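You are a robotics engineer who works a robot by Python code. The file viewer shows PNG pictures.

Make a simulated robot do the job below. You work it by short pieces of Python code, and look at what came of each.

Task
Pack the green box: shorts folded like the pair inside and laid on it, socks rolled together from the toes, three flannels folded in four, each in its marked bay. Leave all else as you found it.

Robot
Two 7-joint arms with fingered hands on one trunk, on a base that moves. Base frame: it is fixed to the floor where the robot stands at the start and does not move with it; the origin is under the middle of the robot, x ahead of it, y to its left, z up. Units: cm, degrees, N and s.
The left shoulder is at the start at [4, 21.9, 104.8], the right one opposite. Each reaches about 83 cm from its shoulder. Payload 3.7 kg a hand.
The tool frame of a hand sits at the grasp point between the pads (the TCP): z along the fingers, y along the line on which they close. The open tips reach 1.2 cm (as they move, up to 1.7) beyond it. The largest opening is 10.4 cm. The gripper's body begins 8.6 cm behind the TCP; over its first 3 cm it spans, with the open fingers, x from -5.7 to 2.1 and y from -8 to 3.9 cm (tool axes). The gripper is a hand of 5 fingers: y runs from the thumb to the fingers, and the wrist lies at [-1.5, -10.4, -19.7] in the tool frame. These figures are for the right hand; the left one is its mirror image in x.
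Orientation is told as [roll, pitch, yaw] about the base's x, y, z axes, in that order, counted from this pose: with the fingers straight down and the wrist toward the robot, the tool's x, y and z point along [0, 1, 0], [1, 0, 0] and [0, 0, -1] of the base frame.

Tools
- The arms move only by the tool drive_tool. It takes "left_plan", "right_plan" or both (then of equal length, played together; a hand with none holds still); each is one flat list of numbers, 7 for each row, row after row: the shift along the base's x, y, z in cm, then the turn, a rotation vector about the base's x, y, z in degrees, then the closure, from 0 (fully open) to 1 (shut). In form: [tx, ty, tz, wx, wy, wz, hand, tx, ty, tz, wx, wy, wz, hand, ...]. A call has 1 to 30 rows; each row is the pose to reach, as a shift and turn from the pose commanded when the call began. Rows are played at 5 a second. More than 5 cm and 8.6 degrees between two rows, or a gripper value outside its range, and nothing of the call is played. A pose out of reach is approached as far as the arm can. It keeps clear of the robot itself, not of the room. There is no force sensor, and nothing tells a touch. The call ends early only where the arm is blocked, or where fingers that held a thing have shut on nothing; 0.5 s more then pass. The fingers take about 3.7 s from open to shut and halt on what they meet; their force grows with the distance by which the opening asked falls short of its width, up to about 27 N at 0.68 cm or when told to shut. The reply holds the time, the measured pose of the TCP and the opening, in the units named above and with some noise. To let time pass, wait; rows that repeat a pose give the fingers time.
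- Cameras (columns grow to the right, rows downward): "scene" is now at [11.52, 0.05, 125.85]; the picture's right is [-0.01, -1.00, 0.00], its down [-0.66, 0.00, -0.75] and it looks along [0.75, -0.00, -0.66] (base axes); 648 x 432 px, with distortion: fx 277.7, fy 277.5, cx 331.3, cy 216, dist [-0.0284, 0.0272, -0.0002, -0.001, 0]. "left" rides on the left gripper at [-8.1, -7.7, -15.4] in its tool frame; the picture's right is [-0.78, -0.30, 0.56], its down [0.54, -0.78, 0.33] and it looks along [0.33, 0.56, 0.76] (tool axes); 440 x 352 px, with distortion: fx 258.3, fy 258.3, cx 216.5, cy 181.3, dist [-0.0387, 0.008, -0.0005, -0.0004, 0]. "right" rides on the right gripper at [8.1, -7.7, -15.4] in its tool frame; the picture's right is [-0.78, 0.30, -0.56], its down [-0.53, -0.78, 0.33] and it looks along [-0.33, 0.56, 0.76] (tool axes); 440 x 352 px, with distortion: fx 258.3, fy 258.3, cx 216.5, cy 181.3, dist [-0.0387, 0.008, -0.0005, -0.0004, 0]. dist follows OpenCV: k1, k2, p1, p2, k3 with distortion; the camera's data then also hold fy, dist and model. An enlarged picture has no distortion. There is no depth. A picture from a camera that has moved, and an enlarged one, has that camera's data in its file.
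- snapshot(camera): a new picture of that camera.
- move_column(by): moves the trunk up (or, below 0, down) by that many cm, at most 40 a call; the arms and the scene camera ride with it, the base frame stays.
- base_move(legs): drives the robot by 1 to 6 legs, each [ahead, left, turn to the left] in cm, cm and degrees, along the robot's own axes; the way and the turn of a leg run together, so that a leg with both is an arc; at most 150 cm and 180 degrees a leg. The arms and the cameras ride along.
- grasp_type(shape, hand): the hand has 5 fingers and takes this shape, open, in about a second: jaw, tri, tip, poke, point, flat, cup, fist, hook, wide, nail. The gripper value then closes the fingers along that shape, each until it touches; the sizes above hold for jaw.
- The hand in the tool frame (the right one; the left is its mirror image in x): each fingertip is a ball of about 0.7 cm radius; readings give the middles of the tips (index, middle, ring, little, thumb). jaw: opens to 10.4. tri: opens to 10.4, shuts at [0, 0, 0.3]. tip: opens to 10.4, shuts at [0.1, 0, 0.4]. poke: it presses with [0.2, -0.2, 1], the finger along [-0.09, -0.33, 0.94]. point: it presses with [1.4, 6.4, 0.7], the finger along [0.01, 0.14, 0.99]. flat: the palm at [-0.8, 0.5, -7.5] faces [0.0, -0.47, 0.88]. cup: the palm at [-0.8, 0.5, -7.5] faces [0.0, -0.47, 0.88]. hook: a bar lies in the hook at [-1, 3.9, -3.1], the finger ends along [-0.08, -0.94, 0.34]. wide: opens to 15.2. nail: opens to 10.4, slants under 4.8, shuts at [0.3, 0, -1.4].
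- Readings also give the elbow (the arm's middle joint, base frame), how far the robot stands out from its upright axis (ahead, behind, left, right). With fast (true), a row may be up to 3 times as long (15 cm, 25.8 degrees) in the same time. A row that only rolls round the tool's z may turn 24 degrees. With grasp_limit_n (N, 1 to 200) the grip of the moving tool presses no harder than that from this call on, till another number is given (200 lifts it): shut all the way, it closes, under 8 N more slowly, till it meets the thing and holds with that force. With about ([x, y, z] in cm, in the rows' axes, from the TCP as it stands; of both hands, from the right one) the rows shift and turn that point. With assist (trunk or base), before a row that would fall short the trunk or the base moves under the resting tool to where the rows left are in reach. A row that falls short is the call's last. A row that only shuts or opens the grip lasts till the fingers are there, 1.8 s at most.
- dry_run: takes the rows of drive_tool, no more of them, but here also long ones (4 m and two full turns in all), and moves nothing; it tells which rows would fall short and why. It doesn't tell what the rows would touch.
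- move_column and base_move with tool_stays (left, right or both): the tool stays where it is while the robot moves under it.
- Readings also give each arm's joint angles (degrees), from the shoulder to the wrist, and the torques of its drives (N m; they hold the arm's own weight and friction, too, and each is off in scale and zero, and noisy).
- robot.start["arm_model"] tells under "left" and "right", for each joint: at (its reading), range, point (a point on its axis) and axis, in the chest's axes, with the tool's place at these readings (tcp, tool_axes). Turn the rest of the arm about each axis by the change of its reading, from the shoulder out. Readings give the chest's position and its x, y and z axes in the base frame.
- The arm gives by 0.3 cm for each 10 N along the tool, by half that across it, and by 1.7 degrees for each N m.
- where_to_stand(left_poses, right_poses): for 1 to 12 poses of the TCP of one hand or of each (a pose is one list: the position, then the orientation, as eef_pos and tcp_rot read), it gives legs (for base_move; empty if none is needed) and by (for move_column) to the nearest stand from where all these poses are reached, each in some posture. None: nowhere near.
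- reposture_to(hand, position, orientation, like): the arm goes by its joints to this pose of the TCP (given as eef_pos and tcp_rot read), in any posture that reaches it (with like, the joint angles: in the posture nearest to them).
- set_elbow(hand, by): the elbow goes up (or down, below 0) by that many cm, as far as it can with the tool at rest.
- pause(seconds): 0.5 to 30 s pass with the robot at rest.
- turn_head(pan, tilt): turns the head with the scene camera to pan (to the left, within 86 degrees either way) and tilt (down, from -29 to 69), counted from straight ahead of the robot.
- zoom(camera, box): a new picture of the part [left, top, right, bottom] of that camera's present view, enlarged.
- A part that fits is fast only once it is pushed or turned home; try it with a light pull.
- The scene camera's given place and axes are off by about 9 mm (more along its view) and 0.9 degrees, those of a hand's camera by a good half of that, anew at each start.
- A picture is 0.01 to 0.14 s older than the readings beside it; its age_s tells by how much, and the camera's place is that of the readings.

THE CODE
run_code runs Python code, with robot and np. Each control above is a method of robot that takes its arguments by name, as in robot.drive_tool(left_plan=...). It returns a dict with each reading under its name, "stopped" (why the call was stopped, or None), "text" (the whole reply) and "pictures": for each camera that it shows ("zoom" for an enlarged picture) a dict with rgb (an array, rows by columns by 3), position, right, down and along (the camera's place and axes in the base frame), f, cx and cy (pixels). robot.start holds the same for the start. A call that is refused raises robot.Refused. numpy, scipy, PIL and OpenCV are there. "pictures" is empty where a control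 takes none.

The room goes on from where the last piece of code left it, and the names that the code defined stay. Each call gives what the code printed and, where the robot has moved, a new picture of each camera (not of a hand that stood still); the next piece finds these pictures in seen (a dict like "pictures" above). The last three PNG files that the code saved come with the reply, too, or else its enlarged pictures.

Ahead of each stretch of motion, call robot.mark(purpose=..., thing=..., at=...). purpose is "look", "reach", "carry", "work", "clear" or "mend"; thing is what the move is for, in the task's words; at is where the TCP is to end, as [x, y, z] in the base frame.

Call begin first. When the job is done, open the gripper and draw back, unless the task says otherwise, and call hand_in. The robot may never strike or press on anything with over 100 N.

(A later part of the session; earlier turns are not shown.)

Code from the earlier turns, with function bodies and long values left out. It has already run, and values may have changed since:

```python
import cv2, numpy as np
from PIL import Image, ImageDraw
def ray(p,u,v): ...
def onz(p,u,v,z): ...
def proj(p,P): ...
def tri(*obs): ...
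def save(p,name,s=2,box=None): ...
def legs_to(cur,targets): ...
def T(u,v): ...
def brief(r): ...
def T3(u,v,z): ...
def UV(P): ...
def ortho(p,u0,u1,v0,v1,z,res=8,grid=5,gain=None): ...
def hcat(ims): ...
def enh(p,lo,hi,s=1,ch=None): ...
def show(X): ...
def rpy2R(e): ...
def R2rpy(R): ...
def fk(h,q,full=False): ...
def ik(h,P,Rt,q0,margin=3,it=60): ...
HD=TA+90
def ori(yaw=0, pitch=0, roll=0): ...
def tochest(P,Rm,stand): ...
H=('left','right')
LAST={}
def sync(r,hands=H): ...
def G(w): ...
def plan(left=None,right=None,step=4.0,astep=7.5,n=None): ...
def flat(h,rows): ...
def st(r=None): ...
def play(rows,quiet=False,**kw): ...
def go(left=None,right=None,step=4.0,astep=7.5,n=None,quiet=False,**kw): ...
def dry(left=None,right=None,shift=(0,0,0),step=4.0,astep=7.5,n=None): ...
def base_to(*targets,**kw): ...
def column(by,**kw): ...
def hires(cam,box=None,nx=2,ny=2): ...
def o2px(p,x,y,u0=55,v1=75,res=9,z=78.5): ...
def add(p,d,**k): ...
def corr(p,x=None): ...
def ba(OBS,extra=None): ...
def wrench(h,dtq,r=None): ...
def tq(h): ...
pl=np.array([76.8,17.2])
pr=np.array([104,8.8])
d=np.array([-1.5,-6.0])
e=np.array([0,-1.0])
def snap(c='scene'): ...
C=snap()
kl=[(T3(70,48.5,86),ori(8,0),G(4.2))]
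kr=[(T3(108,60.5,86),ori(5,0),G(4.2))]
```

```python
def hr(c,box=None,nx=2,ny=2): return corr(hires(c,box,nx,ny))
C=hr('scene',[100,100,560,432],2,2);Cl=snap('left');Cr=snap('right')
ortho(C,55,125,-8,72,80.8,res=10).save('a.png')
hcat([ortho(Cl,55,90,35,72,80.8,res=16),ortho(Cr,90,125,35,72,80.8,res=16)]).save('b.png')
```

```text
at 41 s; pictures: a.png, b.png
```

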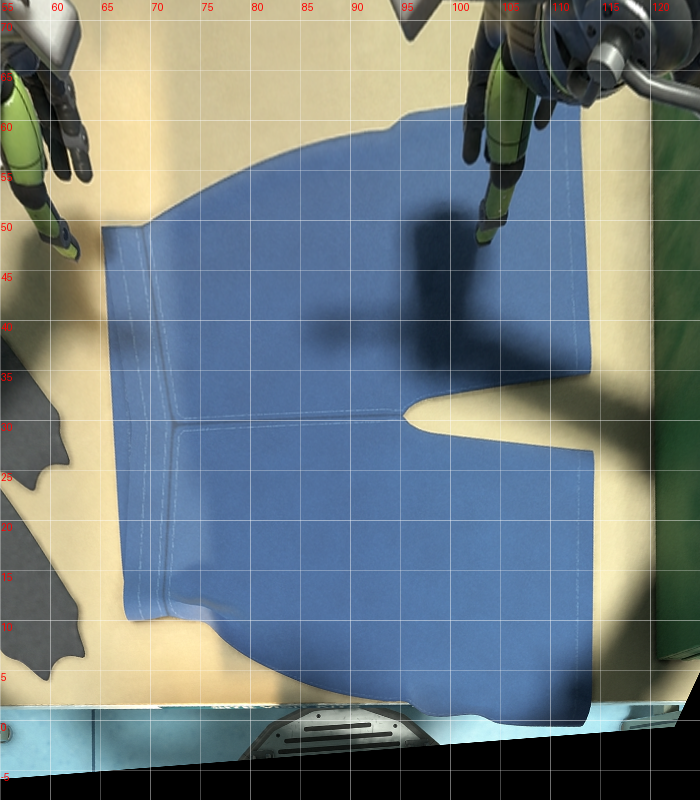

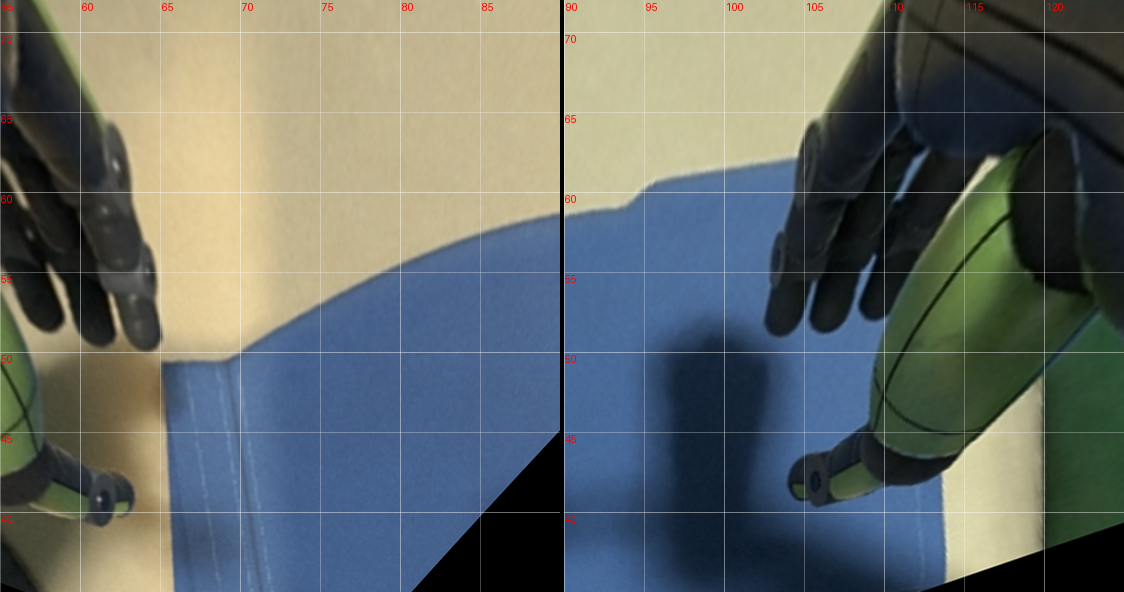

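```python
column(-4)
pl=np.array([70.8,48.3]);pr=np.array([108,60.6])
kl=[(T3(*pl,84),ori(10,-3),G(3.3)),(T3(*pl,81.55),None,None)];kr=[(T3(*pr,84),ori(5,0),G(3.3)),(T3(*pr,81.35),None,None)]
dry(kl,kr,step=[4,0.9])
```

```text
9 rows: every row is in reach
left fingertips at the last pose, as now bent (base frame): [[126.4, 35.7, 81.0], [124.7, 35.6, 81.0], [123.0, 35.6, 81.4], [121.5, 35.8, 82.5], [126.0, 29.7, 81.4]]
right fingertips at the last pose, as now bent (base frame): [[163.9, 43.0, 80.9], [165.6, 42.9, 80.9], [167.2, 42.9, 81.3], [168.9, 43.0, 82.5], [164.4, 37.0, 81.0]]
at 42 s; pictures: scene, right, left
```

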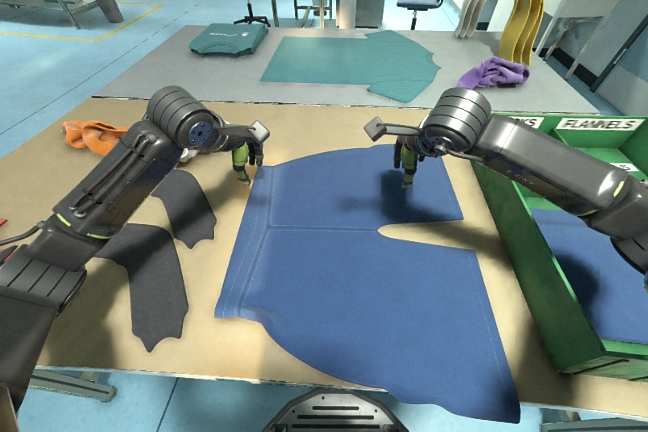

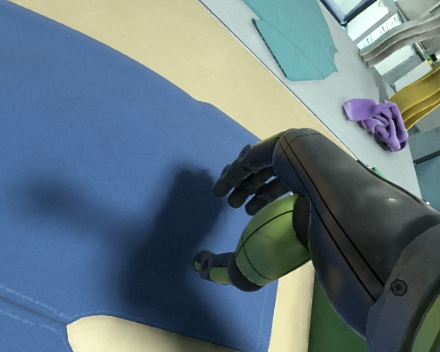

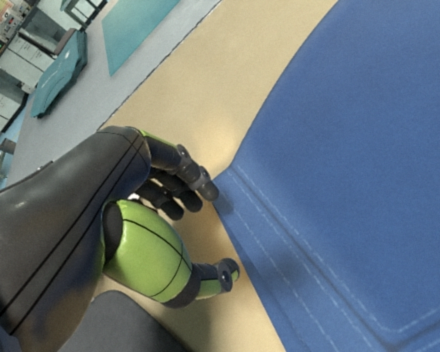

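```python
go(kl,kr,step=[4,0.9])
zl=robot.zoom(camera='left',box=[130,140,330,320]);zr=robot.zoom(camera='right',box=[110,140,310,320])
```

```text
t=44.6 stop=None base=[ 89.96 -15.72] hd=4.1 zc=106.7
 left uvz=[70.82 48.41 81.92] err=[0.02 0.11 0.37] a=0.5 w=3.31 q=[ 63  18 -48  71  30 -82  40] tq=[15.27 -0.78  2.98  2.82  0.02 -0.01 -0.11] el=[57 14 94]
 right uvz=[108.06  60.72  81.51] err=[0.06 0.12 0.16] a=0.2 w=3.35 q=[  80   13  -64   23 -121   53 -171] tq=[22.1  -0.02  1.32  1.41 -0.02 -0.36 -0.08] el=[115  21 102]
at 45 s; pictures: scene, right, left, 085_zoom.png, 086_zoom.png
```

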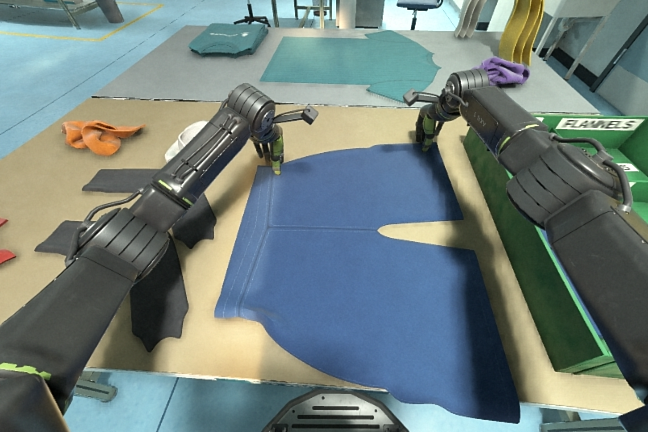

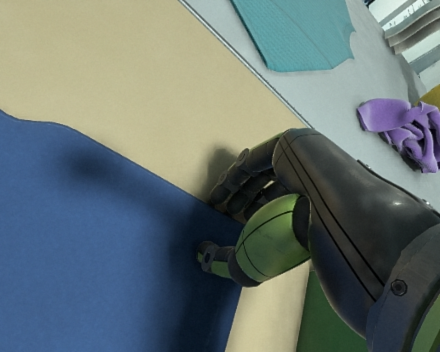

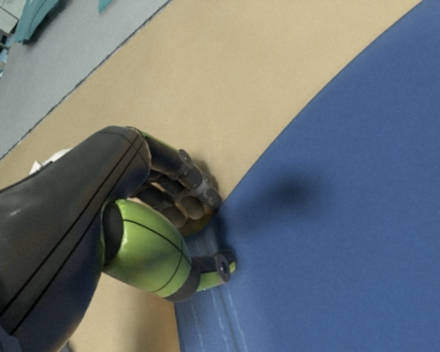

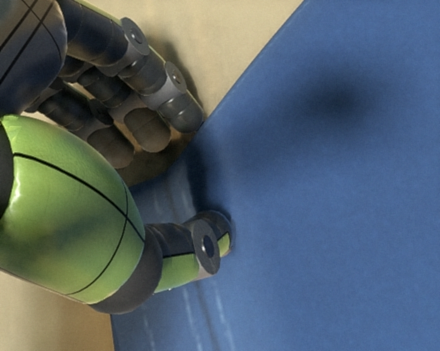

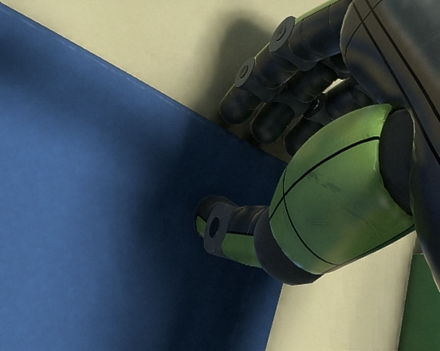

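```python
robot.mark(purpose='work',thing='shorts',at=list(T3(109,2,84)))
go([(None,None,1.0),(None,None,1.0)],[(None,None,1.0),(None,None,1.0)],n=[6,2])
go([(T3(70.9,47,85),ori(8,0),None),(T3(71,44.5,89),ori(4,6),None),(T3(71.2,42,91),ori(0,10),None)],
   [(T3(108,58.5,88),ori(4,3),None),(T3(108.1,52,97),ori(2,8),None),(T3(108.3,43.5,102),ori(0,12),None)],step=2.5)
```

```text
STOPPED stopped in row 8 (right hand): the held thing left the tool; the commanded pose is now the measured one
t=48.0 stop=stopped in row 8 (right hand): the held thing left the tool; the commanded pose is now the measured one base=[ 89.96 -15.72] hd=4.1 zc=106.7
 left uvz=[70.81 48.42 81.85] err=[0.01 0.12 0.3 ] a=0.2 w=0.00 q=[ 63  18 -48  71  30 -83  40] tq=[19.29  0.28  4.71  4.56 -0.47  0.41  0.03] el=[57 14 94]
 right uvz=[108.04  60.81  81.66] err=[0.04 0.21 0.31] a=0.2 w=0.00 q=[  80   13  -64   24 -121   53 -171] tq=[22.98  1.32  1.11  1.98 -0.17 -0.48  0.04] el=[115  21 102]
t=51.8 stop=None base=[ 89.96 -15.72] hd=4.1 zc=106.7
 left uvz=[71.21 42.03 91.07] err=[0.01 0.03 0.07] a=0.3 w=0.00 q=[ 60  30 -43 102  32 -89  41] tq=[17.56  0.49  5.6   2.83 -0.63  0.68 -0.06] el=[52 11 94]
 right uvz=[108.2   43.31 102.  ] err=[-0.1  -0.19  0.  ] a=0.2 w=0.00 q=[  86   47  -61  104 -128   88 -128] tq=[17.98  0.44  5.5  -0.73 -0.99 -0.52 -0.05] el=[132  14 106]
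at 52 s; pictures: scene, right, left
```

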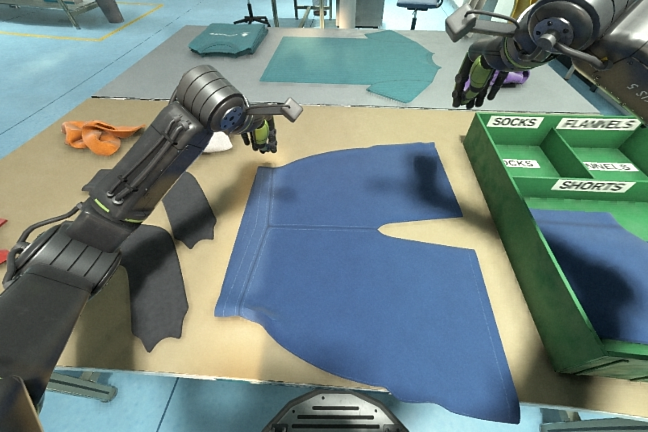

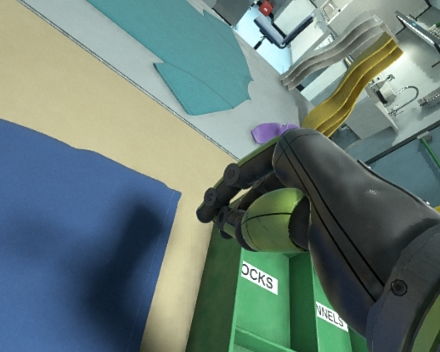

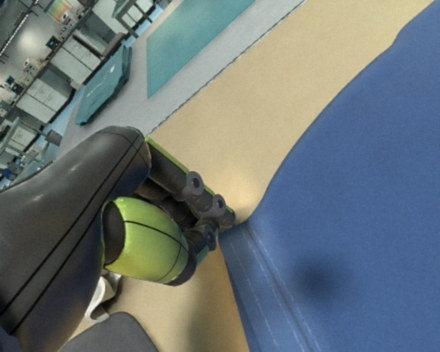

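```python
robot.mark(purpose='mend',thing='shorts',at=list(T3(108,58.8,81.6)))
pl=np.array([71.5,46.8]);pr=np.array([108,58.8])
go([(T3(*pl,85),ori(12,1),G(4.6)),(T3(*pl,83),None,None),(T3(*pl,81.4),None,None)],[(T3(*pr,86),ori(5,1),G(4.6)),(T3(*pr,83),None,None),(T3(*pr,81.2),None,None)],step=[4,3,0.9],n=[9,1,0])
zl=robot.zoom(camera='left',box=[130,140,330,320])['pictures']['zoom'];zr=robot.zoom(camera='right',box=[110,140,310,320])['pictures']['zoom']
hcat([Image.fromarray(zl['rgb']),Image.fromarray(zr['rgb'])]).save('a.png')
def close(hands=H,n=8):
    k={h:[(None,None,1.0),(None,None,1.0)] for h in hands}
    r=go(**k,n=[n,2])
    return all(LAST[h+'_gripper_width']>0.12 for h in hands) and not r['stopped']
ok=close();print(ok)
def handzoom(name='b.png'):
    zl=robot.zoom(camera='left',box=[130,140,330,320])['pictures']['zoom'];zr=robot.zoom(camera='right',box=[110,140,310,320])['pictures']['zoom']
    hcat([Image.fromarray(zl['rgb']),Image.fromarray(zr['rgb'])]).save(name)
handzoom()
```

```text
t=55.0 stop=None base=[ 89.96 -15.72] hd=4.1 zc=106.8
 left uvz=[71.53 46.79 81.92] err=[ 0.03 -0.01  0.52] a=0.3 w=4.45 q=[ 59  20 -48  80  26 -84  46] tq=[14.69 -0.27  3.27  2.01 -0.19  0.05 -0.19] el=[56 13 92]
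 right uvz=[107.88  58.57  81.63] err=[-0.12 -0.23  0.43] a=0.2 w=4.60 q=[  77   22  -68   43 -123   56 -159] tq=[19.28  0.46  2.32  0.37 -0.2  -0.29 -0.11] el=[120  20 101]
t=59.2 stop=None base=[ 89.96 -15.72] hd=4.1 zc=106.7
 left uvz=[71.52 46.88 81.76] err=[0.02 0.08 0.36] a=0.6 w=0.74 q=[ 59  20 -48  80  25 -84  47] tq=[15.11  0.02  3.26  2.66 -0.29  0.   -0.09] el=[56 13 92]
 right uvz=[107.9   58.69  81.54] err=[-0.1  -0.11  0.34] a=0.5 w=0.86 q=[  77   22  -68   43 -124   56 -159] tq=[18.97  1.1   2.25  1.36 -0.05 -0.12  0.02] el=[120  20 101]
True
at 59 s; pictures: scene, right, left, a.png, b.png
```

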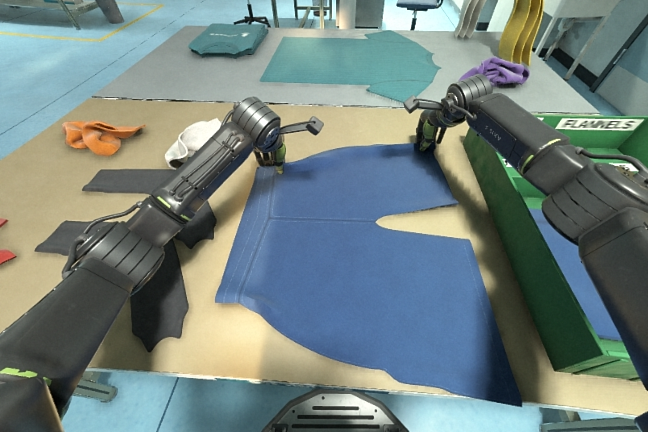

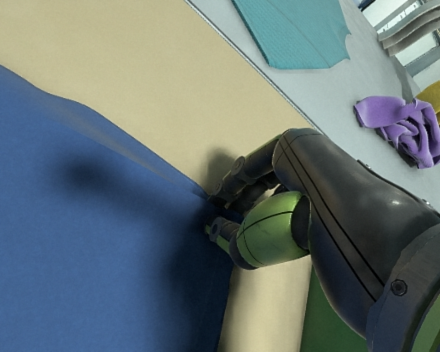

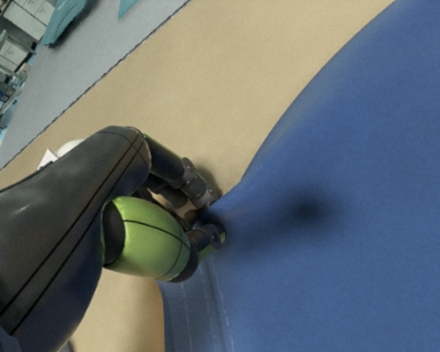

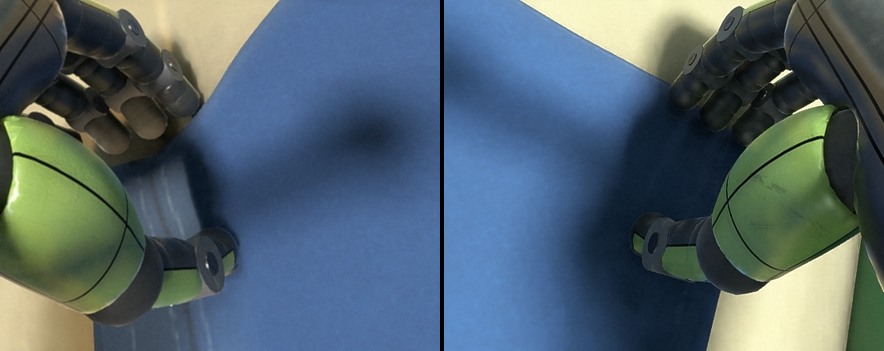

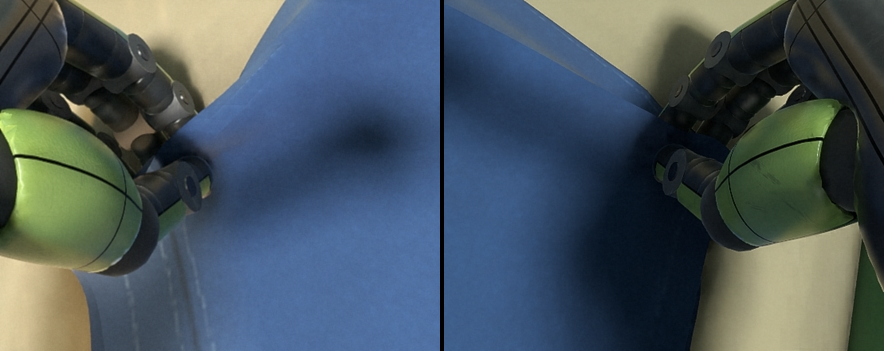

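```python
C=snap();ortho(C,55,125,-8,72,80.8,res=9).save('a.png')
robot.mark(purpose='work',thing='shorts',at=list(T3(109,5,84)))
r=go([(T3(71.5,46.2,84),ori(10,1),None),(T3(71.6,45,87),ori(6,6),None),(T3(71.8,42.5,90),ori(0,10),None)],
   [(T3(108,57.8,85),ori(4,2),None),(T3(108.1,53,94),ori(2,7),None),(T3(108.3,44.5,100.5),ori(0,12),None)],step=2.5)
handzoom()
```

```text
t=63.0 stop=None base=[ 89.96 -15.72] hd=4.1 zc=106.7
 left uvz=[71.83 42.49 90.05] err=[ 0.03 -0.01  0.05] a=0.3 w=0.62 q=[ 59  29 -44 101  31 -88  41] tq=[17.63  0.26  5.63  3.05 -0.76  0.66 -0.07] el=[52 11 93]
 right uvz=[108.3   44.4  100.55] err=[-0.   -0.1   0.05] a=0.1 w=0.20 q=[  86   47  -63  102 -129   85 -128] tq=[18.89  0.72  5.55 -0.92 -1.02 -0.58 -0.01] el=[132  14 106]
at 63 s; pictures: scene, right, left, a.png, b.png
```

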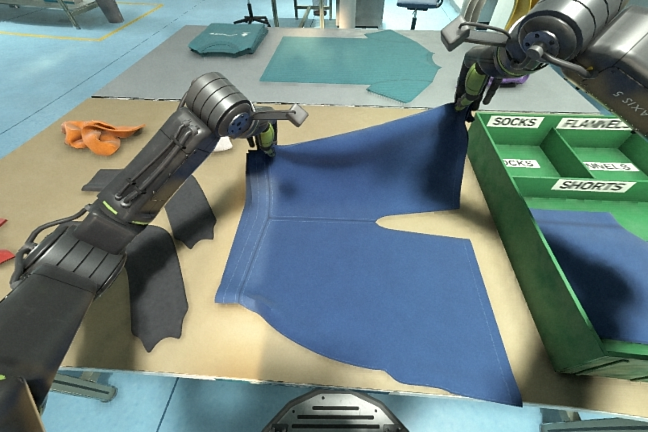

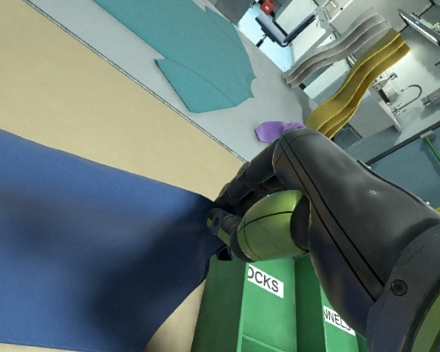

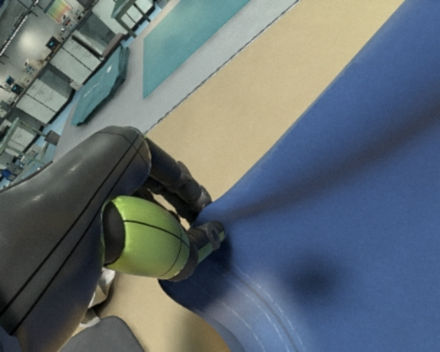

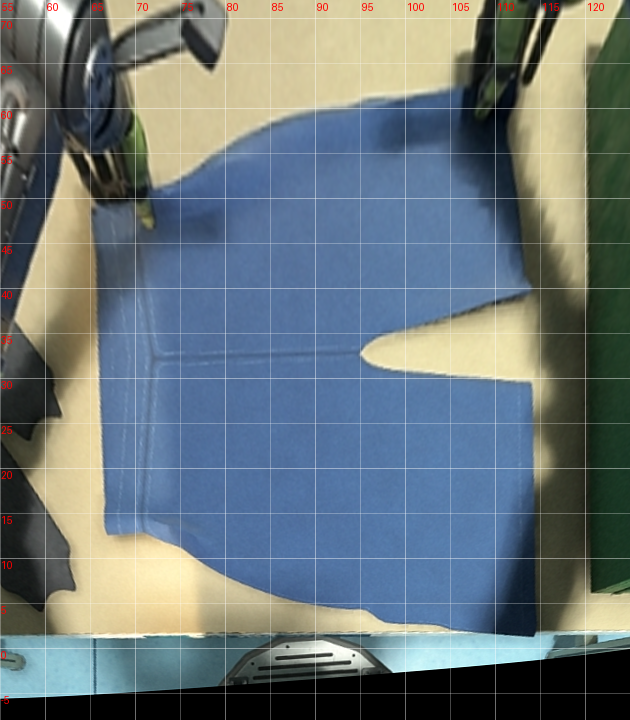

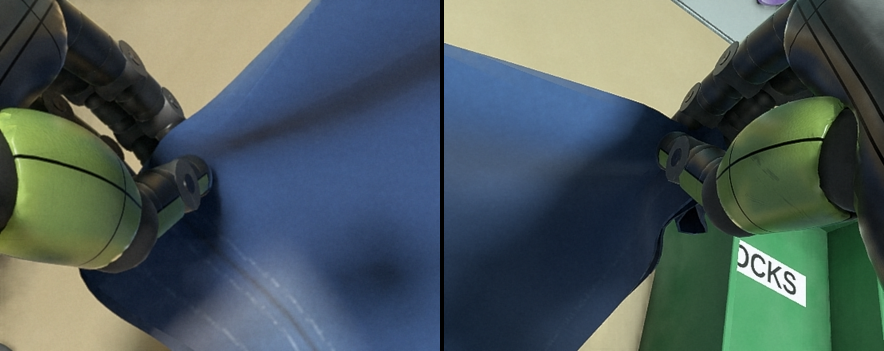

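```python
base_to((90,-36,4));st()
kl=[(T3(72.2,19.5,86.5),ori(-3,28),None),(T3(72.3,18,84),ori(-6,38),None)]
kr=[(T3(109,14,94),ori(-1,28),None),(T3(109.4,9,85.5),ori(-2,40),None)]
dry(kl,kr,step=2.5)
handzoom()
```

```text
t=65.4 stop=None base=[ 89.79 -35.16] hd=3.9 zc=106.7
 left uvz=[71.97 23.01 89.99] err=[0. 0. 0.] a=0.0 w=0.62 q=[ 59  29 -44 101  31 -88  41] tq=[17.94  0.29  5.61  3.28 -0.71  0.72 -0.07] el=[52 -9 93]
 right uvz=[108.45  24.82 100.57] err=[0. 0. 0.] a=0.0 w=0.04 q=[  86   47  -63  102 -129   85 -128] tq=[17.82  0.52  5.29 -0.75 -1.01 -0.65 -0.02] el=[132  -5 106]
10 rows: right hand would fall short: row 7, 8, 9, 10 (row 7: joint 4, 5 at its end (1 is at the shoulder); short by 0.5 cm and 1.0 degrees; the last pose is in reach with the trunk moved by 5.0 cm; with assist the robot looks for a place from which the rows are in reach)
left fingertips at the last pose, as now bent (base frame): [[123.7, 3.7, 84.5], [122.4, 3.8, 84.3], [120.7, 3.6, 84.4], [119.1, 3.4, 85.5], [123.3, 2.3, 83.9]]
right fingertips at the last pose, as now bent (base frame): [[158.0, -9.8, 85.9], [159.9, -11.5, 85.5], [161.5, -11.6, 85.6], [162.8, -12.5, 86.7], [158.1, -11.1, 85.7]]
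at 66 s; pictures: scene, right, left, b.png
```

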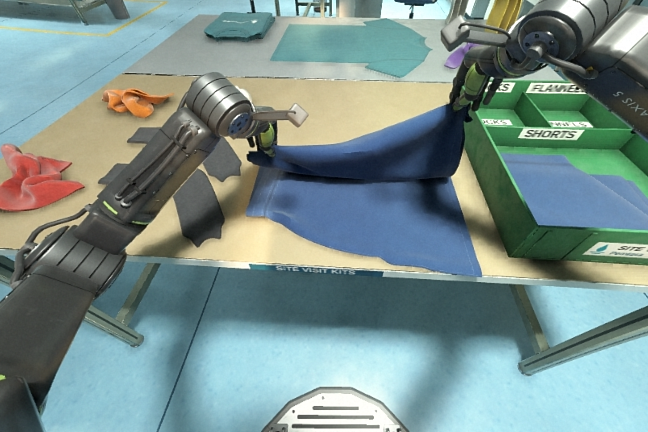

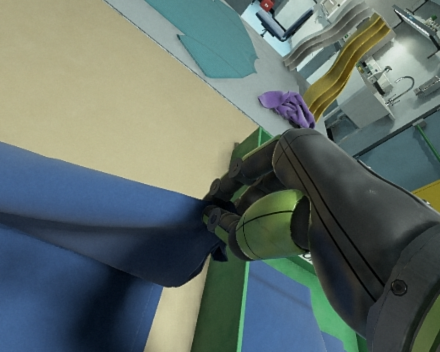

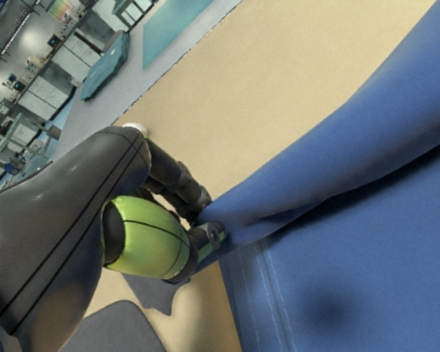

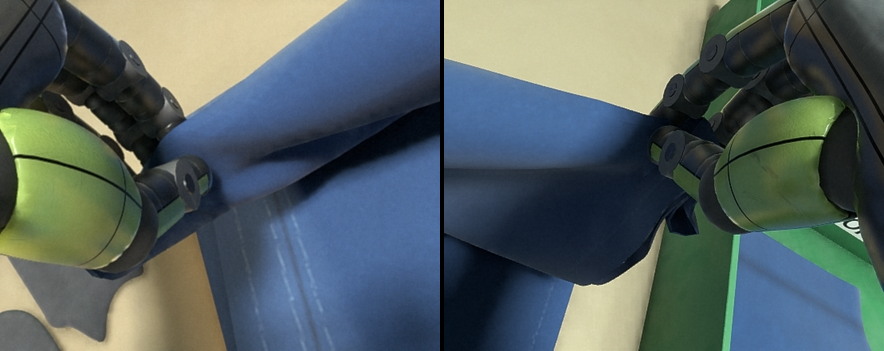

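```python
C=hr('scene',[220,70,520,290],2,2);Image.fromarray(C['rgb']).save('a.png')
Cr=hr('right',[0,120,300,352],2,1);Image.fromarray(np.clip(Cr['rgb']*1.8,0,255).astype(np.uint8)).save('b.png')
print(LAST['right_fingertips'],LAST['left_fingertips'])
dry(kl,kr,step=2.5,shift=(0,-6,0))
```

```text
[[1.02, 1.39, 0.6], [-1.13, 0.12, 0.01], [-2.71, 0.21, -0.03], [-4.25, 0.49, -1.23], [0.64, 0.31, -0.04]] [[-0.17, 1.27, 0.43], [1.17, 1.1, 0.34], [2.66, 0.55, -0.07], [4.22, 0.68, -1.26], [-0.09, -0.18, -0.03]]
10 rows: right hand would fall short: row 8, 9, 10 (row 8: joint 5 at its end (1 is at the shoulder); short by 2.3 cm and 3.0 degrees; another posture of the arm reaches the last pose; with assist the robot looks for a place from which the rows are in reach)
left fingertips at the last pose, as now bent (base frame): [[124.5, 9.7, 84.5], [123.2, 9.7, 84.3], [121.5, 9.6, 84.4], [119.9, 9.4, 85.5], [124.1, 8.3, 83.9]]
right fingertips at the last pose, as now bent (base frame): [[158.8, -3.9, 85.9], [160.7, -5.6, 85.5], [162.3, -5.7, 85.6], [163.6, -6.6, 86.7], [158.9, -5.2, 85.7]]
at 66 s; pictures: scene, a.png, b.png
```

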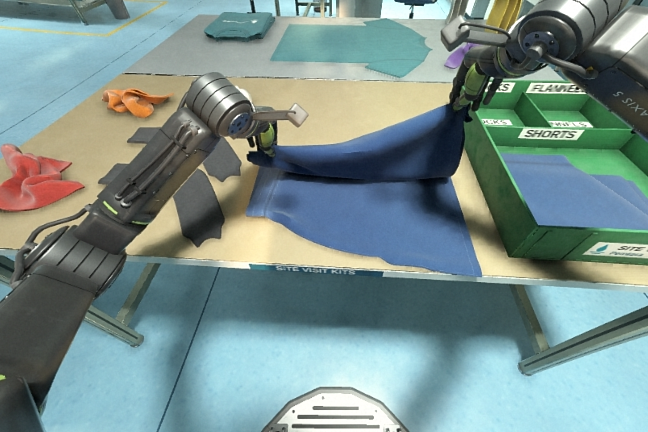

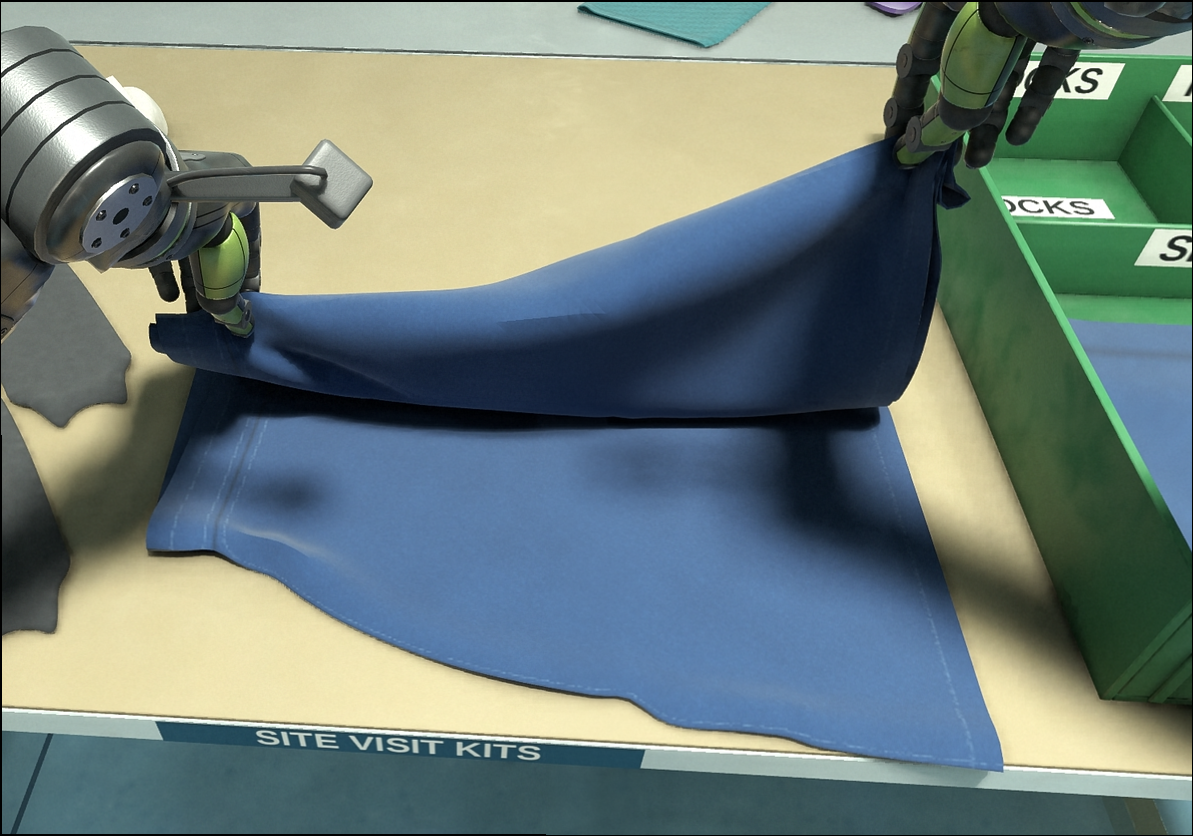

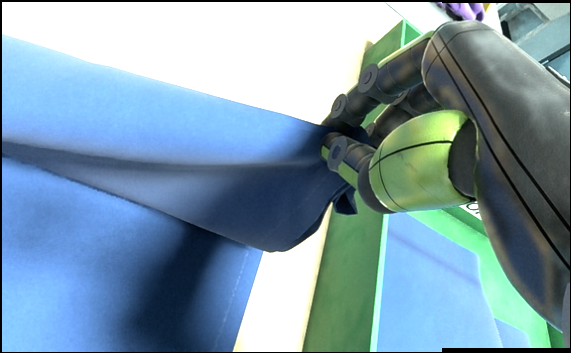

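```python
for yw,pt in ((10,35),(15,40),(20,35),(10,25)):
    kr=[(T3(109,14,94),ori(yw*.6,pt*.7),None),(T3(109.4,8,85.5),ori(yw,pt),None)]
    rows=plan(None,kr,2.5);r=robot.dry_run(right_plan=flat('right',rows['right']));print(yw,pt,r['text'].split('\n')[0])
```

```text
10 35 right hand would fall short: row 9, 10, 11 (row 9: joint 4, 5 at its end (1 is at the shoulder); short by 1.7 cm and 2.0 degrees; the last pose is in reach with the trunk moved by 5.0 cm; with assist the robot looks for a place from which the rows are in reach)
15 40 right hand would fall short: row 9, 10, 11 (row 9: joint 4, 5 at its end (1 is at the shoulder); short by 0.8 cm and 1.0 degrees; the last pose is in reach with the trunk moved by 5.0 cm; with assist the robot looks for a place from which the rows are in reach)
20 35 every row is in reach
10 25 right hand would fall short: row 10, 11 (row 10: joint 4 at its end (1 is at the shoulder); short by 0.4 cm and 0.0 degrees; the last pose is in reach with the trunk moved by 5.0 cm; with assist the robot looks for a place from which the rows are in reach)
at 66 s; pictures: scene
```

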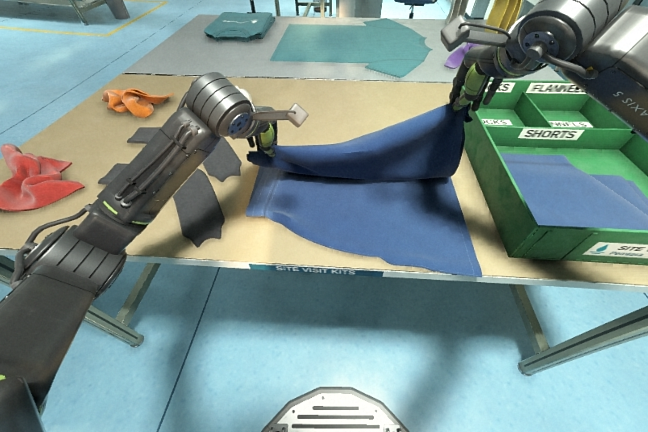

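```python
column(8,tool_stays='both')
kl=[(T3(72.2,19.5,87),ori(-3,28),None),(T3(72.3,17.8,84.5),ori(-6,40),None)]
kr=[(T3(109,13.5,94.5),ori(4,28),None),(T3(109.4,8,86.5),ori(8,38),None)]
rows=plan(kl,kr,2.5);r=robot.dry_run(right_plan=flat('right',rows['right']),left_plan=flat('left',rows['left']));print(r['text'].split('\n')[0])
if r['text'].startswith('every'):
    play(rows)
    C=hr('scene',[200,120,540,340],2,2);Image.fromarray(C['rgb']).save('a.png');ortho(C,55,125,-8,50,81.2,res=12).save('b.png')
```

```text
right hand would fall short: row 6, 7, 8, 9, 10 (row 6: joint 5 at its end (1 is at the shoulder); short by 1.7 cm and 2.0 degrees; another posture of the arm reaches the last pose; with assist the robot looks for a place from which the rows are in reach)
at 68 s; pictures: scene
```

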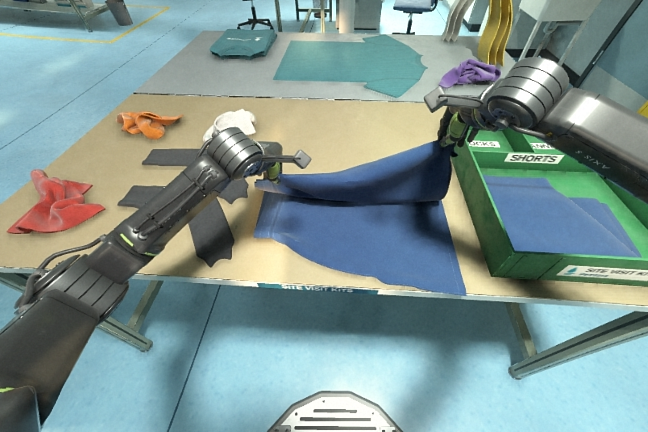

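```python
st()
def stand(): 
    c=np.array(LAST['chest position']);return (*UV(c),LAST['robot x, y, heading'][2]-HD,c[2])
for yw,pt in ((8,38),(8,25),(20,35),(28,38),(15,28),(8,15)):
    kr=[(T3(109,13.5,94.5),ori(yw*.6,pt*.7),None),(T3(109.4,8,86.5),ori(yw,pt),None)]
    rows=plan(None,kr,2.5);r=robot.dry_run(right_plan=flat('right',rows['right']));print(yw,pt,r['text'].split('\n')[0][:100])
    q,e=ik('right',*tochest(T3(109.4,8,86.5),ori(yw,pt),stand()),LAST['right_joint angles']);print('   ',q,round(e,2),fk('right',q,True)[2][3])
```

```text
t=67.6 stop=None base=[ 89.79 -35.15] hd=3.9 zc=114.5
 left uvz=[71.98 23.05 89.85] err=[0. 0. 0.] a=0.0 w=0.62 q=[ 50  30 -47 100  25 -78  43] tq=[17.59  1.53  5.9   4.24 -0.7   0.55 -0.05] el=[ 52 -11  98]
 right uvz=[108.43  24.8  100.46] err=[0. 0. 0.] a=0.0 w=0.04 q=[  77   49  -66  106 -136   78 -123] tq=[18.19  1.68  6.45 -0.13 -0.97 -0.41 -0.06] el=[133  -7 110]
8 38 right hand would fall short: row 6, 7, 8, 9, 10 (row 6: joint 5 at its end (1 is at the shoulder); s
    [ -22.18   24.      4.84  136.15 -161.     38.45 -169.  ] 2.56 [ -5.15 -35.02 -27.5 ]
8 25 right hand would fall short: row 8, 9, 10 (row 8: joint 5 at its end (1 is at the shoulder); short b
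    [ -11.21    7.9     8.25  138.88 -161.     67.85 -169.  ] 1.8 [ -0.24 -26.61 -31.13]
20 35 every row is in reach
    [ -20.98   36.17    0.03  135.22 -160.95   35.86 -163.83] 0.02 [ -3.39 -40.69 -24.6 ]
28 38 every row is in reach
    [ -22.71   51.48   -3.44  130.94 -160.94   20.04 -153.86] 0.0 [ -1.92 -46.72 -19.06]
15 28 every row is in reach
    [ -14.98   26.81    1.27  137.87 -161.     54.21 -169.  ] 0.51 [ -1.46 -36.31 -27.82]
8 15 right hand would fall short: row 10 (row 10: joint 5 at its end (1 is at the shoulder); short by 0.9
    [   6.07   50.49  -20.78  137.62 -161.     72.96 -135.4 ] 0.68 [  7.96 -45.99 -20.38]
at 68 s; pictures: scene
```

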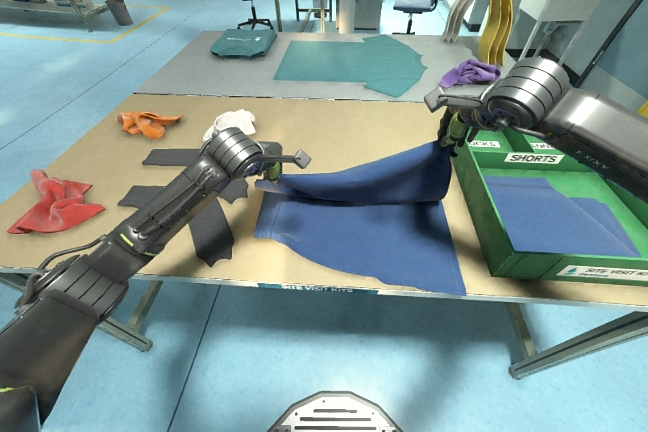

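```python
kr=[(T3(109,13.5,94.5),ori(12,24.5),None),(T3(109.4,8,86.5),ori(20,35),None)]
go(kl,kr,step=2.5)
C=hr('scene',[200,120,540,340],2,2);Image.fromarray(C['rgb']).save('a.png');ortho(C,55,125,-8,50,81.2,res=12).save('b.png')
```

```text
t=71.3 stop=None base=[ 89.79 -35.15] hd=3.9 zc=114.7
 left uvz=[72.27 17.65 84.7 ] err=[-0.03 -0.15  0.2 ] a=0.4 w=0.59 q=[ 19  38 -45 113 -23 -44  65] tq=[11.37  2.61  5.14  5.62 -0.84  0.46 -0.05] el=[ 49 -24  91]
 right uvz=[109.4    7.95  86.58] err=[ 0.   -0.05  0.08] a=0.1 w=0.04 q=[ -21   39   -2  135 -164   35 -159] tq=[ 3.75  6.11  2.89  4.73 -0.39 -1.05 -0.02] el=[132 -35  91]
at 71 s; pictures: scene, right, left, a.png, b.png
```

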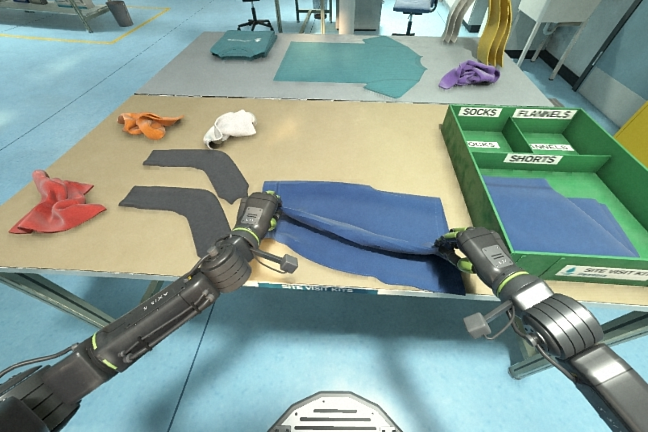

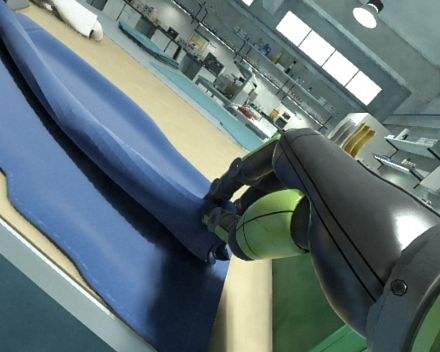

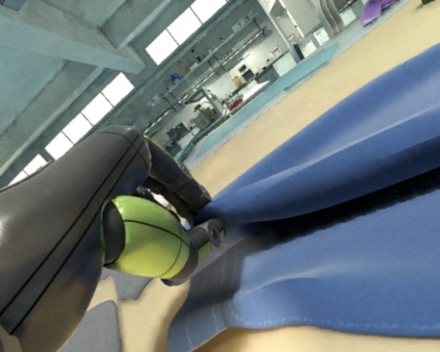

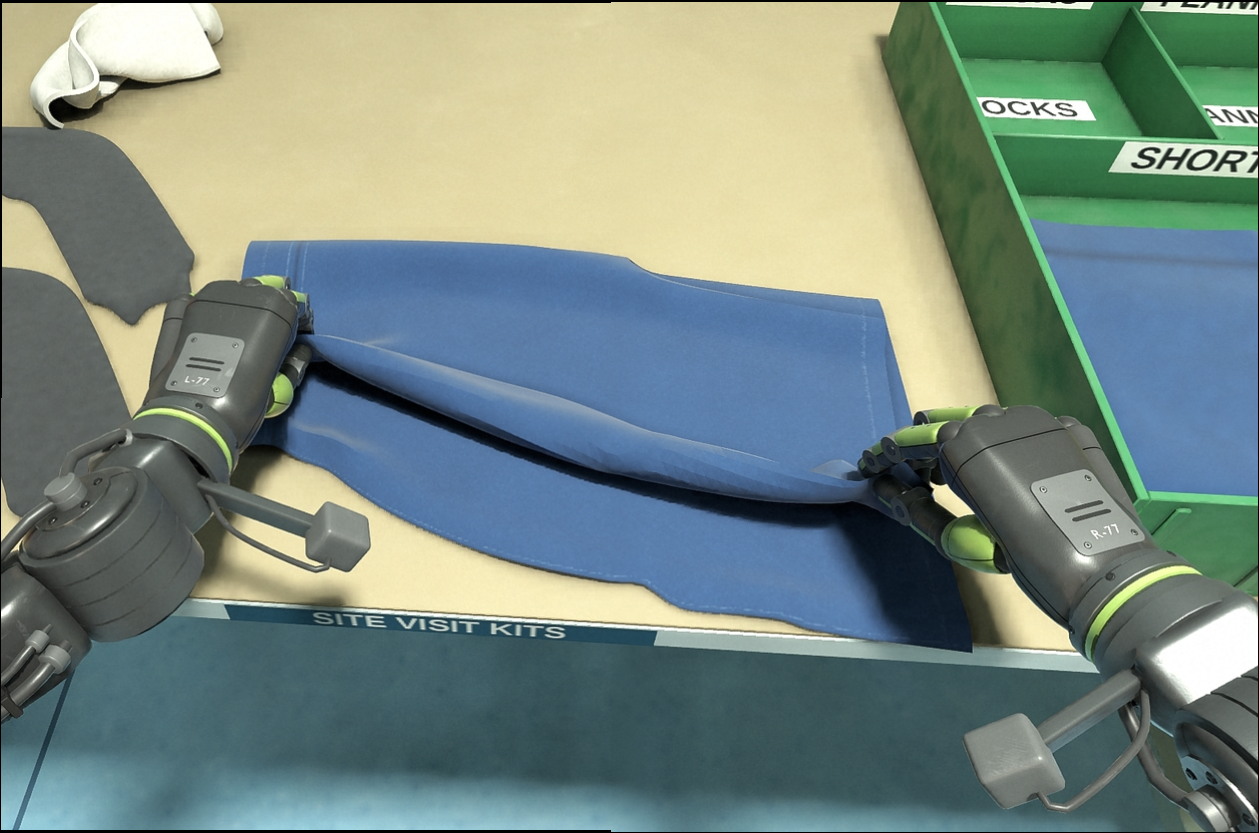

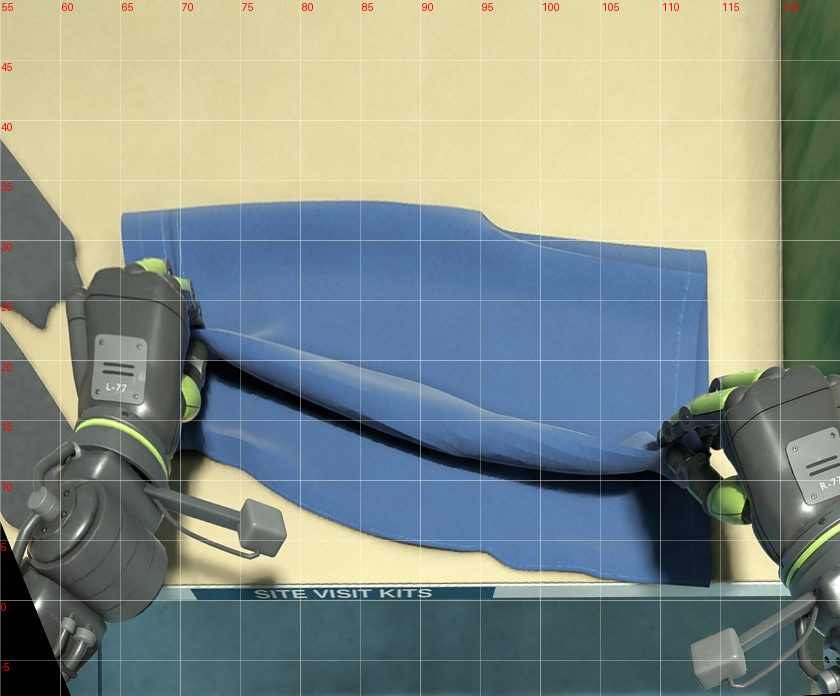

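```python
robot.mark(purpose='clear',thing='shorts',at=list(T3(110,3,96)))
go([(T3(72.3,17.3,86),None,G(5)),(T3(71.5,12,88),ori(-8,35),G(6)),(T3(66,8,96),ori(-12,20),None)],
   [(T3(109.4,7.8,87),None,G(5)),(T3(110,3.5,89),ori(26,32),G(6)),(T3(113,3,99),ori(30,18),None)],step=3,n=[9,0,0])
C=hr('scene',[200,120,540,340],2,2);Image.fromarray(C['rgb']).save('a.png');ortho(C,55,125,-8,50,81.2,res=12).save('b.png')
```

```text
t=74.7 stop=None base=[ 89.79 -35.15] hd=3.9 zc=114.6
 left uvz=[70.11 10.94 90.13] err=[ 4.11  2.94 -5.87] a=12.0 w=5.89 q=[ 22  53 -44 133   0 -57  59] tq=[ 9.37  4.58  5.35  4.13 -0.92  0.68 -0.06] el=[ 43 -25  97]
 right uvz=[110.35   3.46  90.14] err=[-2.65  0.46 -8.86] a=13.3 w=5.89 q=[ -32   54   11  144 -152   35 -155] tq=[ 1.62  6.13  3.61  3.23 -0.44 -1.05 -0.06] el=[138 -36  98]
at 75 s; pictures: scene, right, left, a.png, b.png
```

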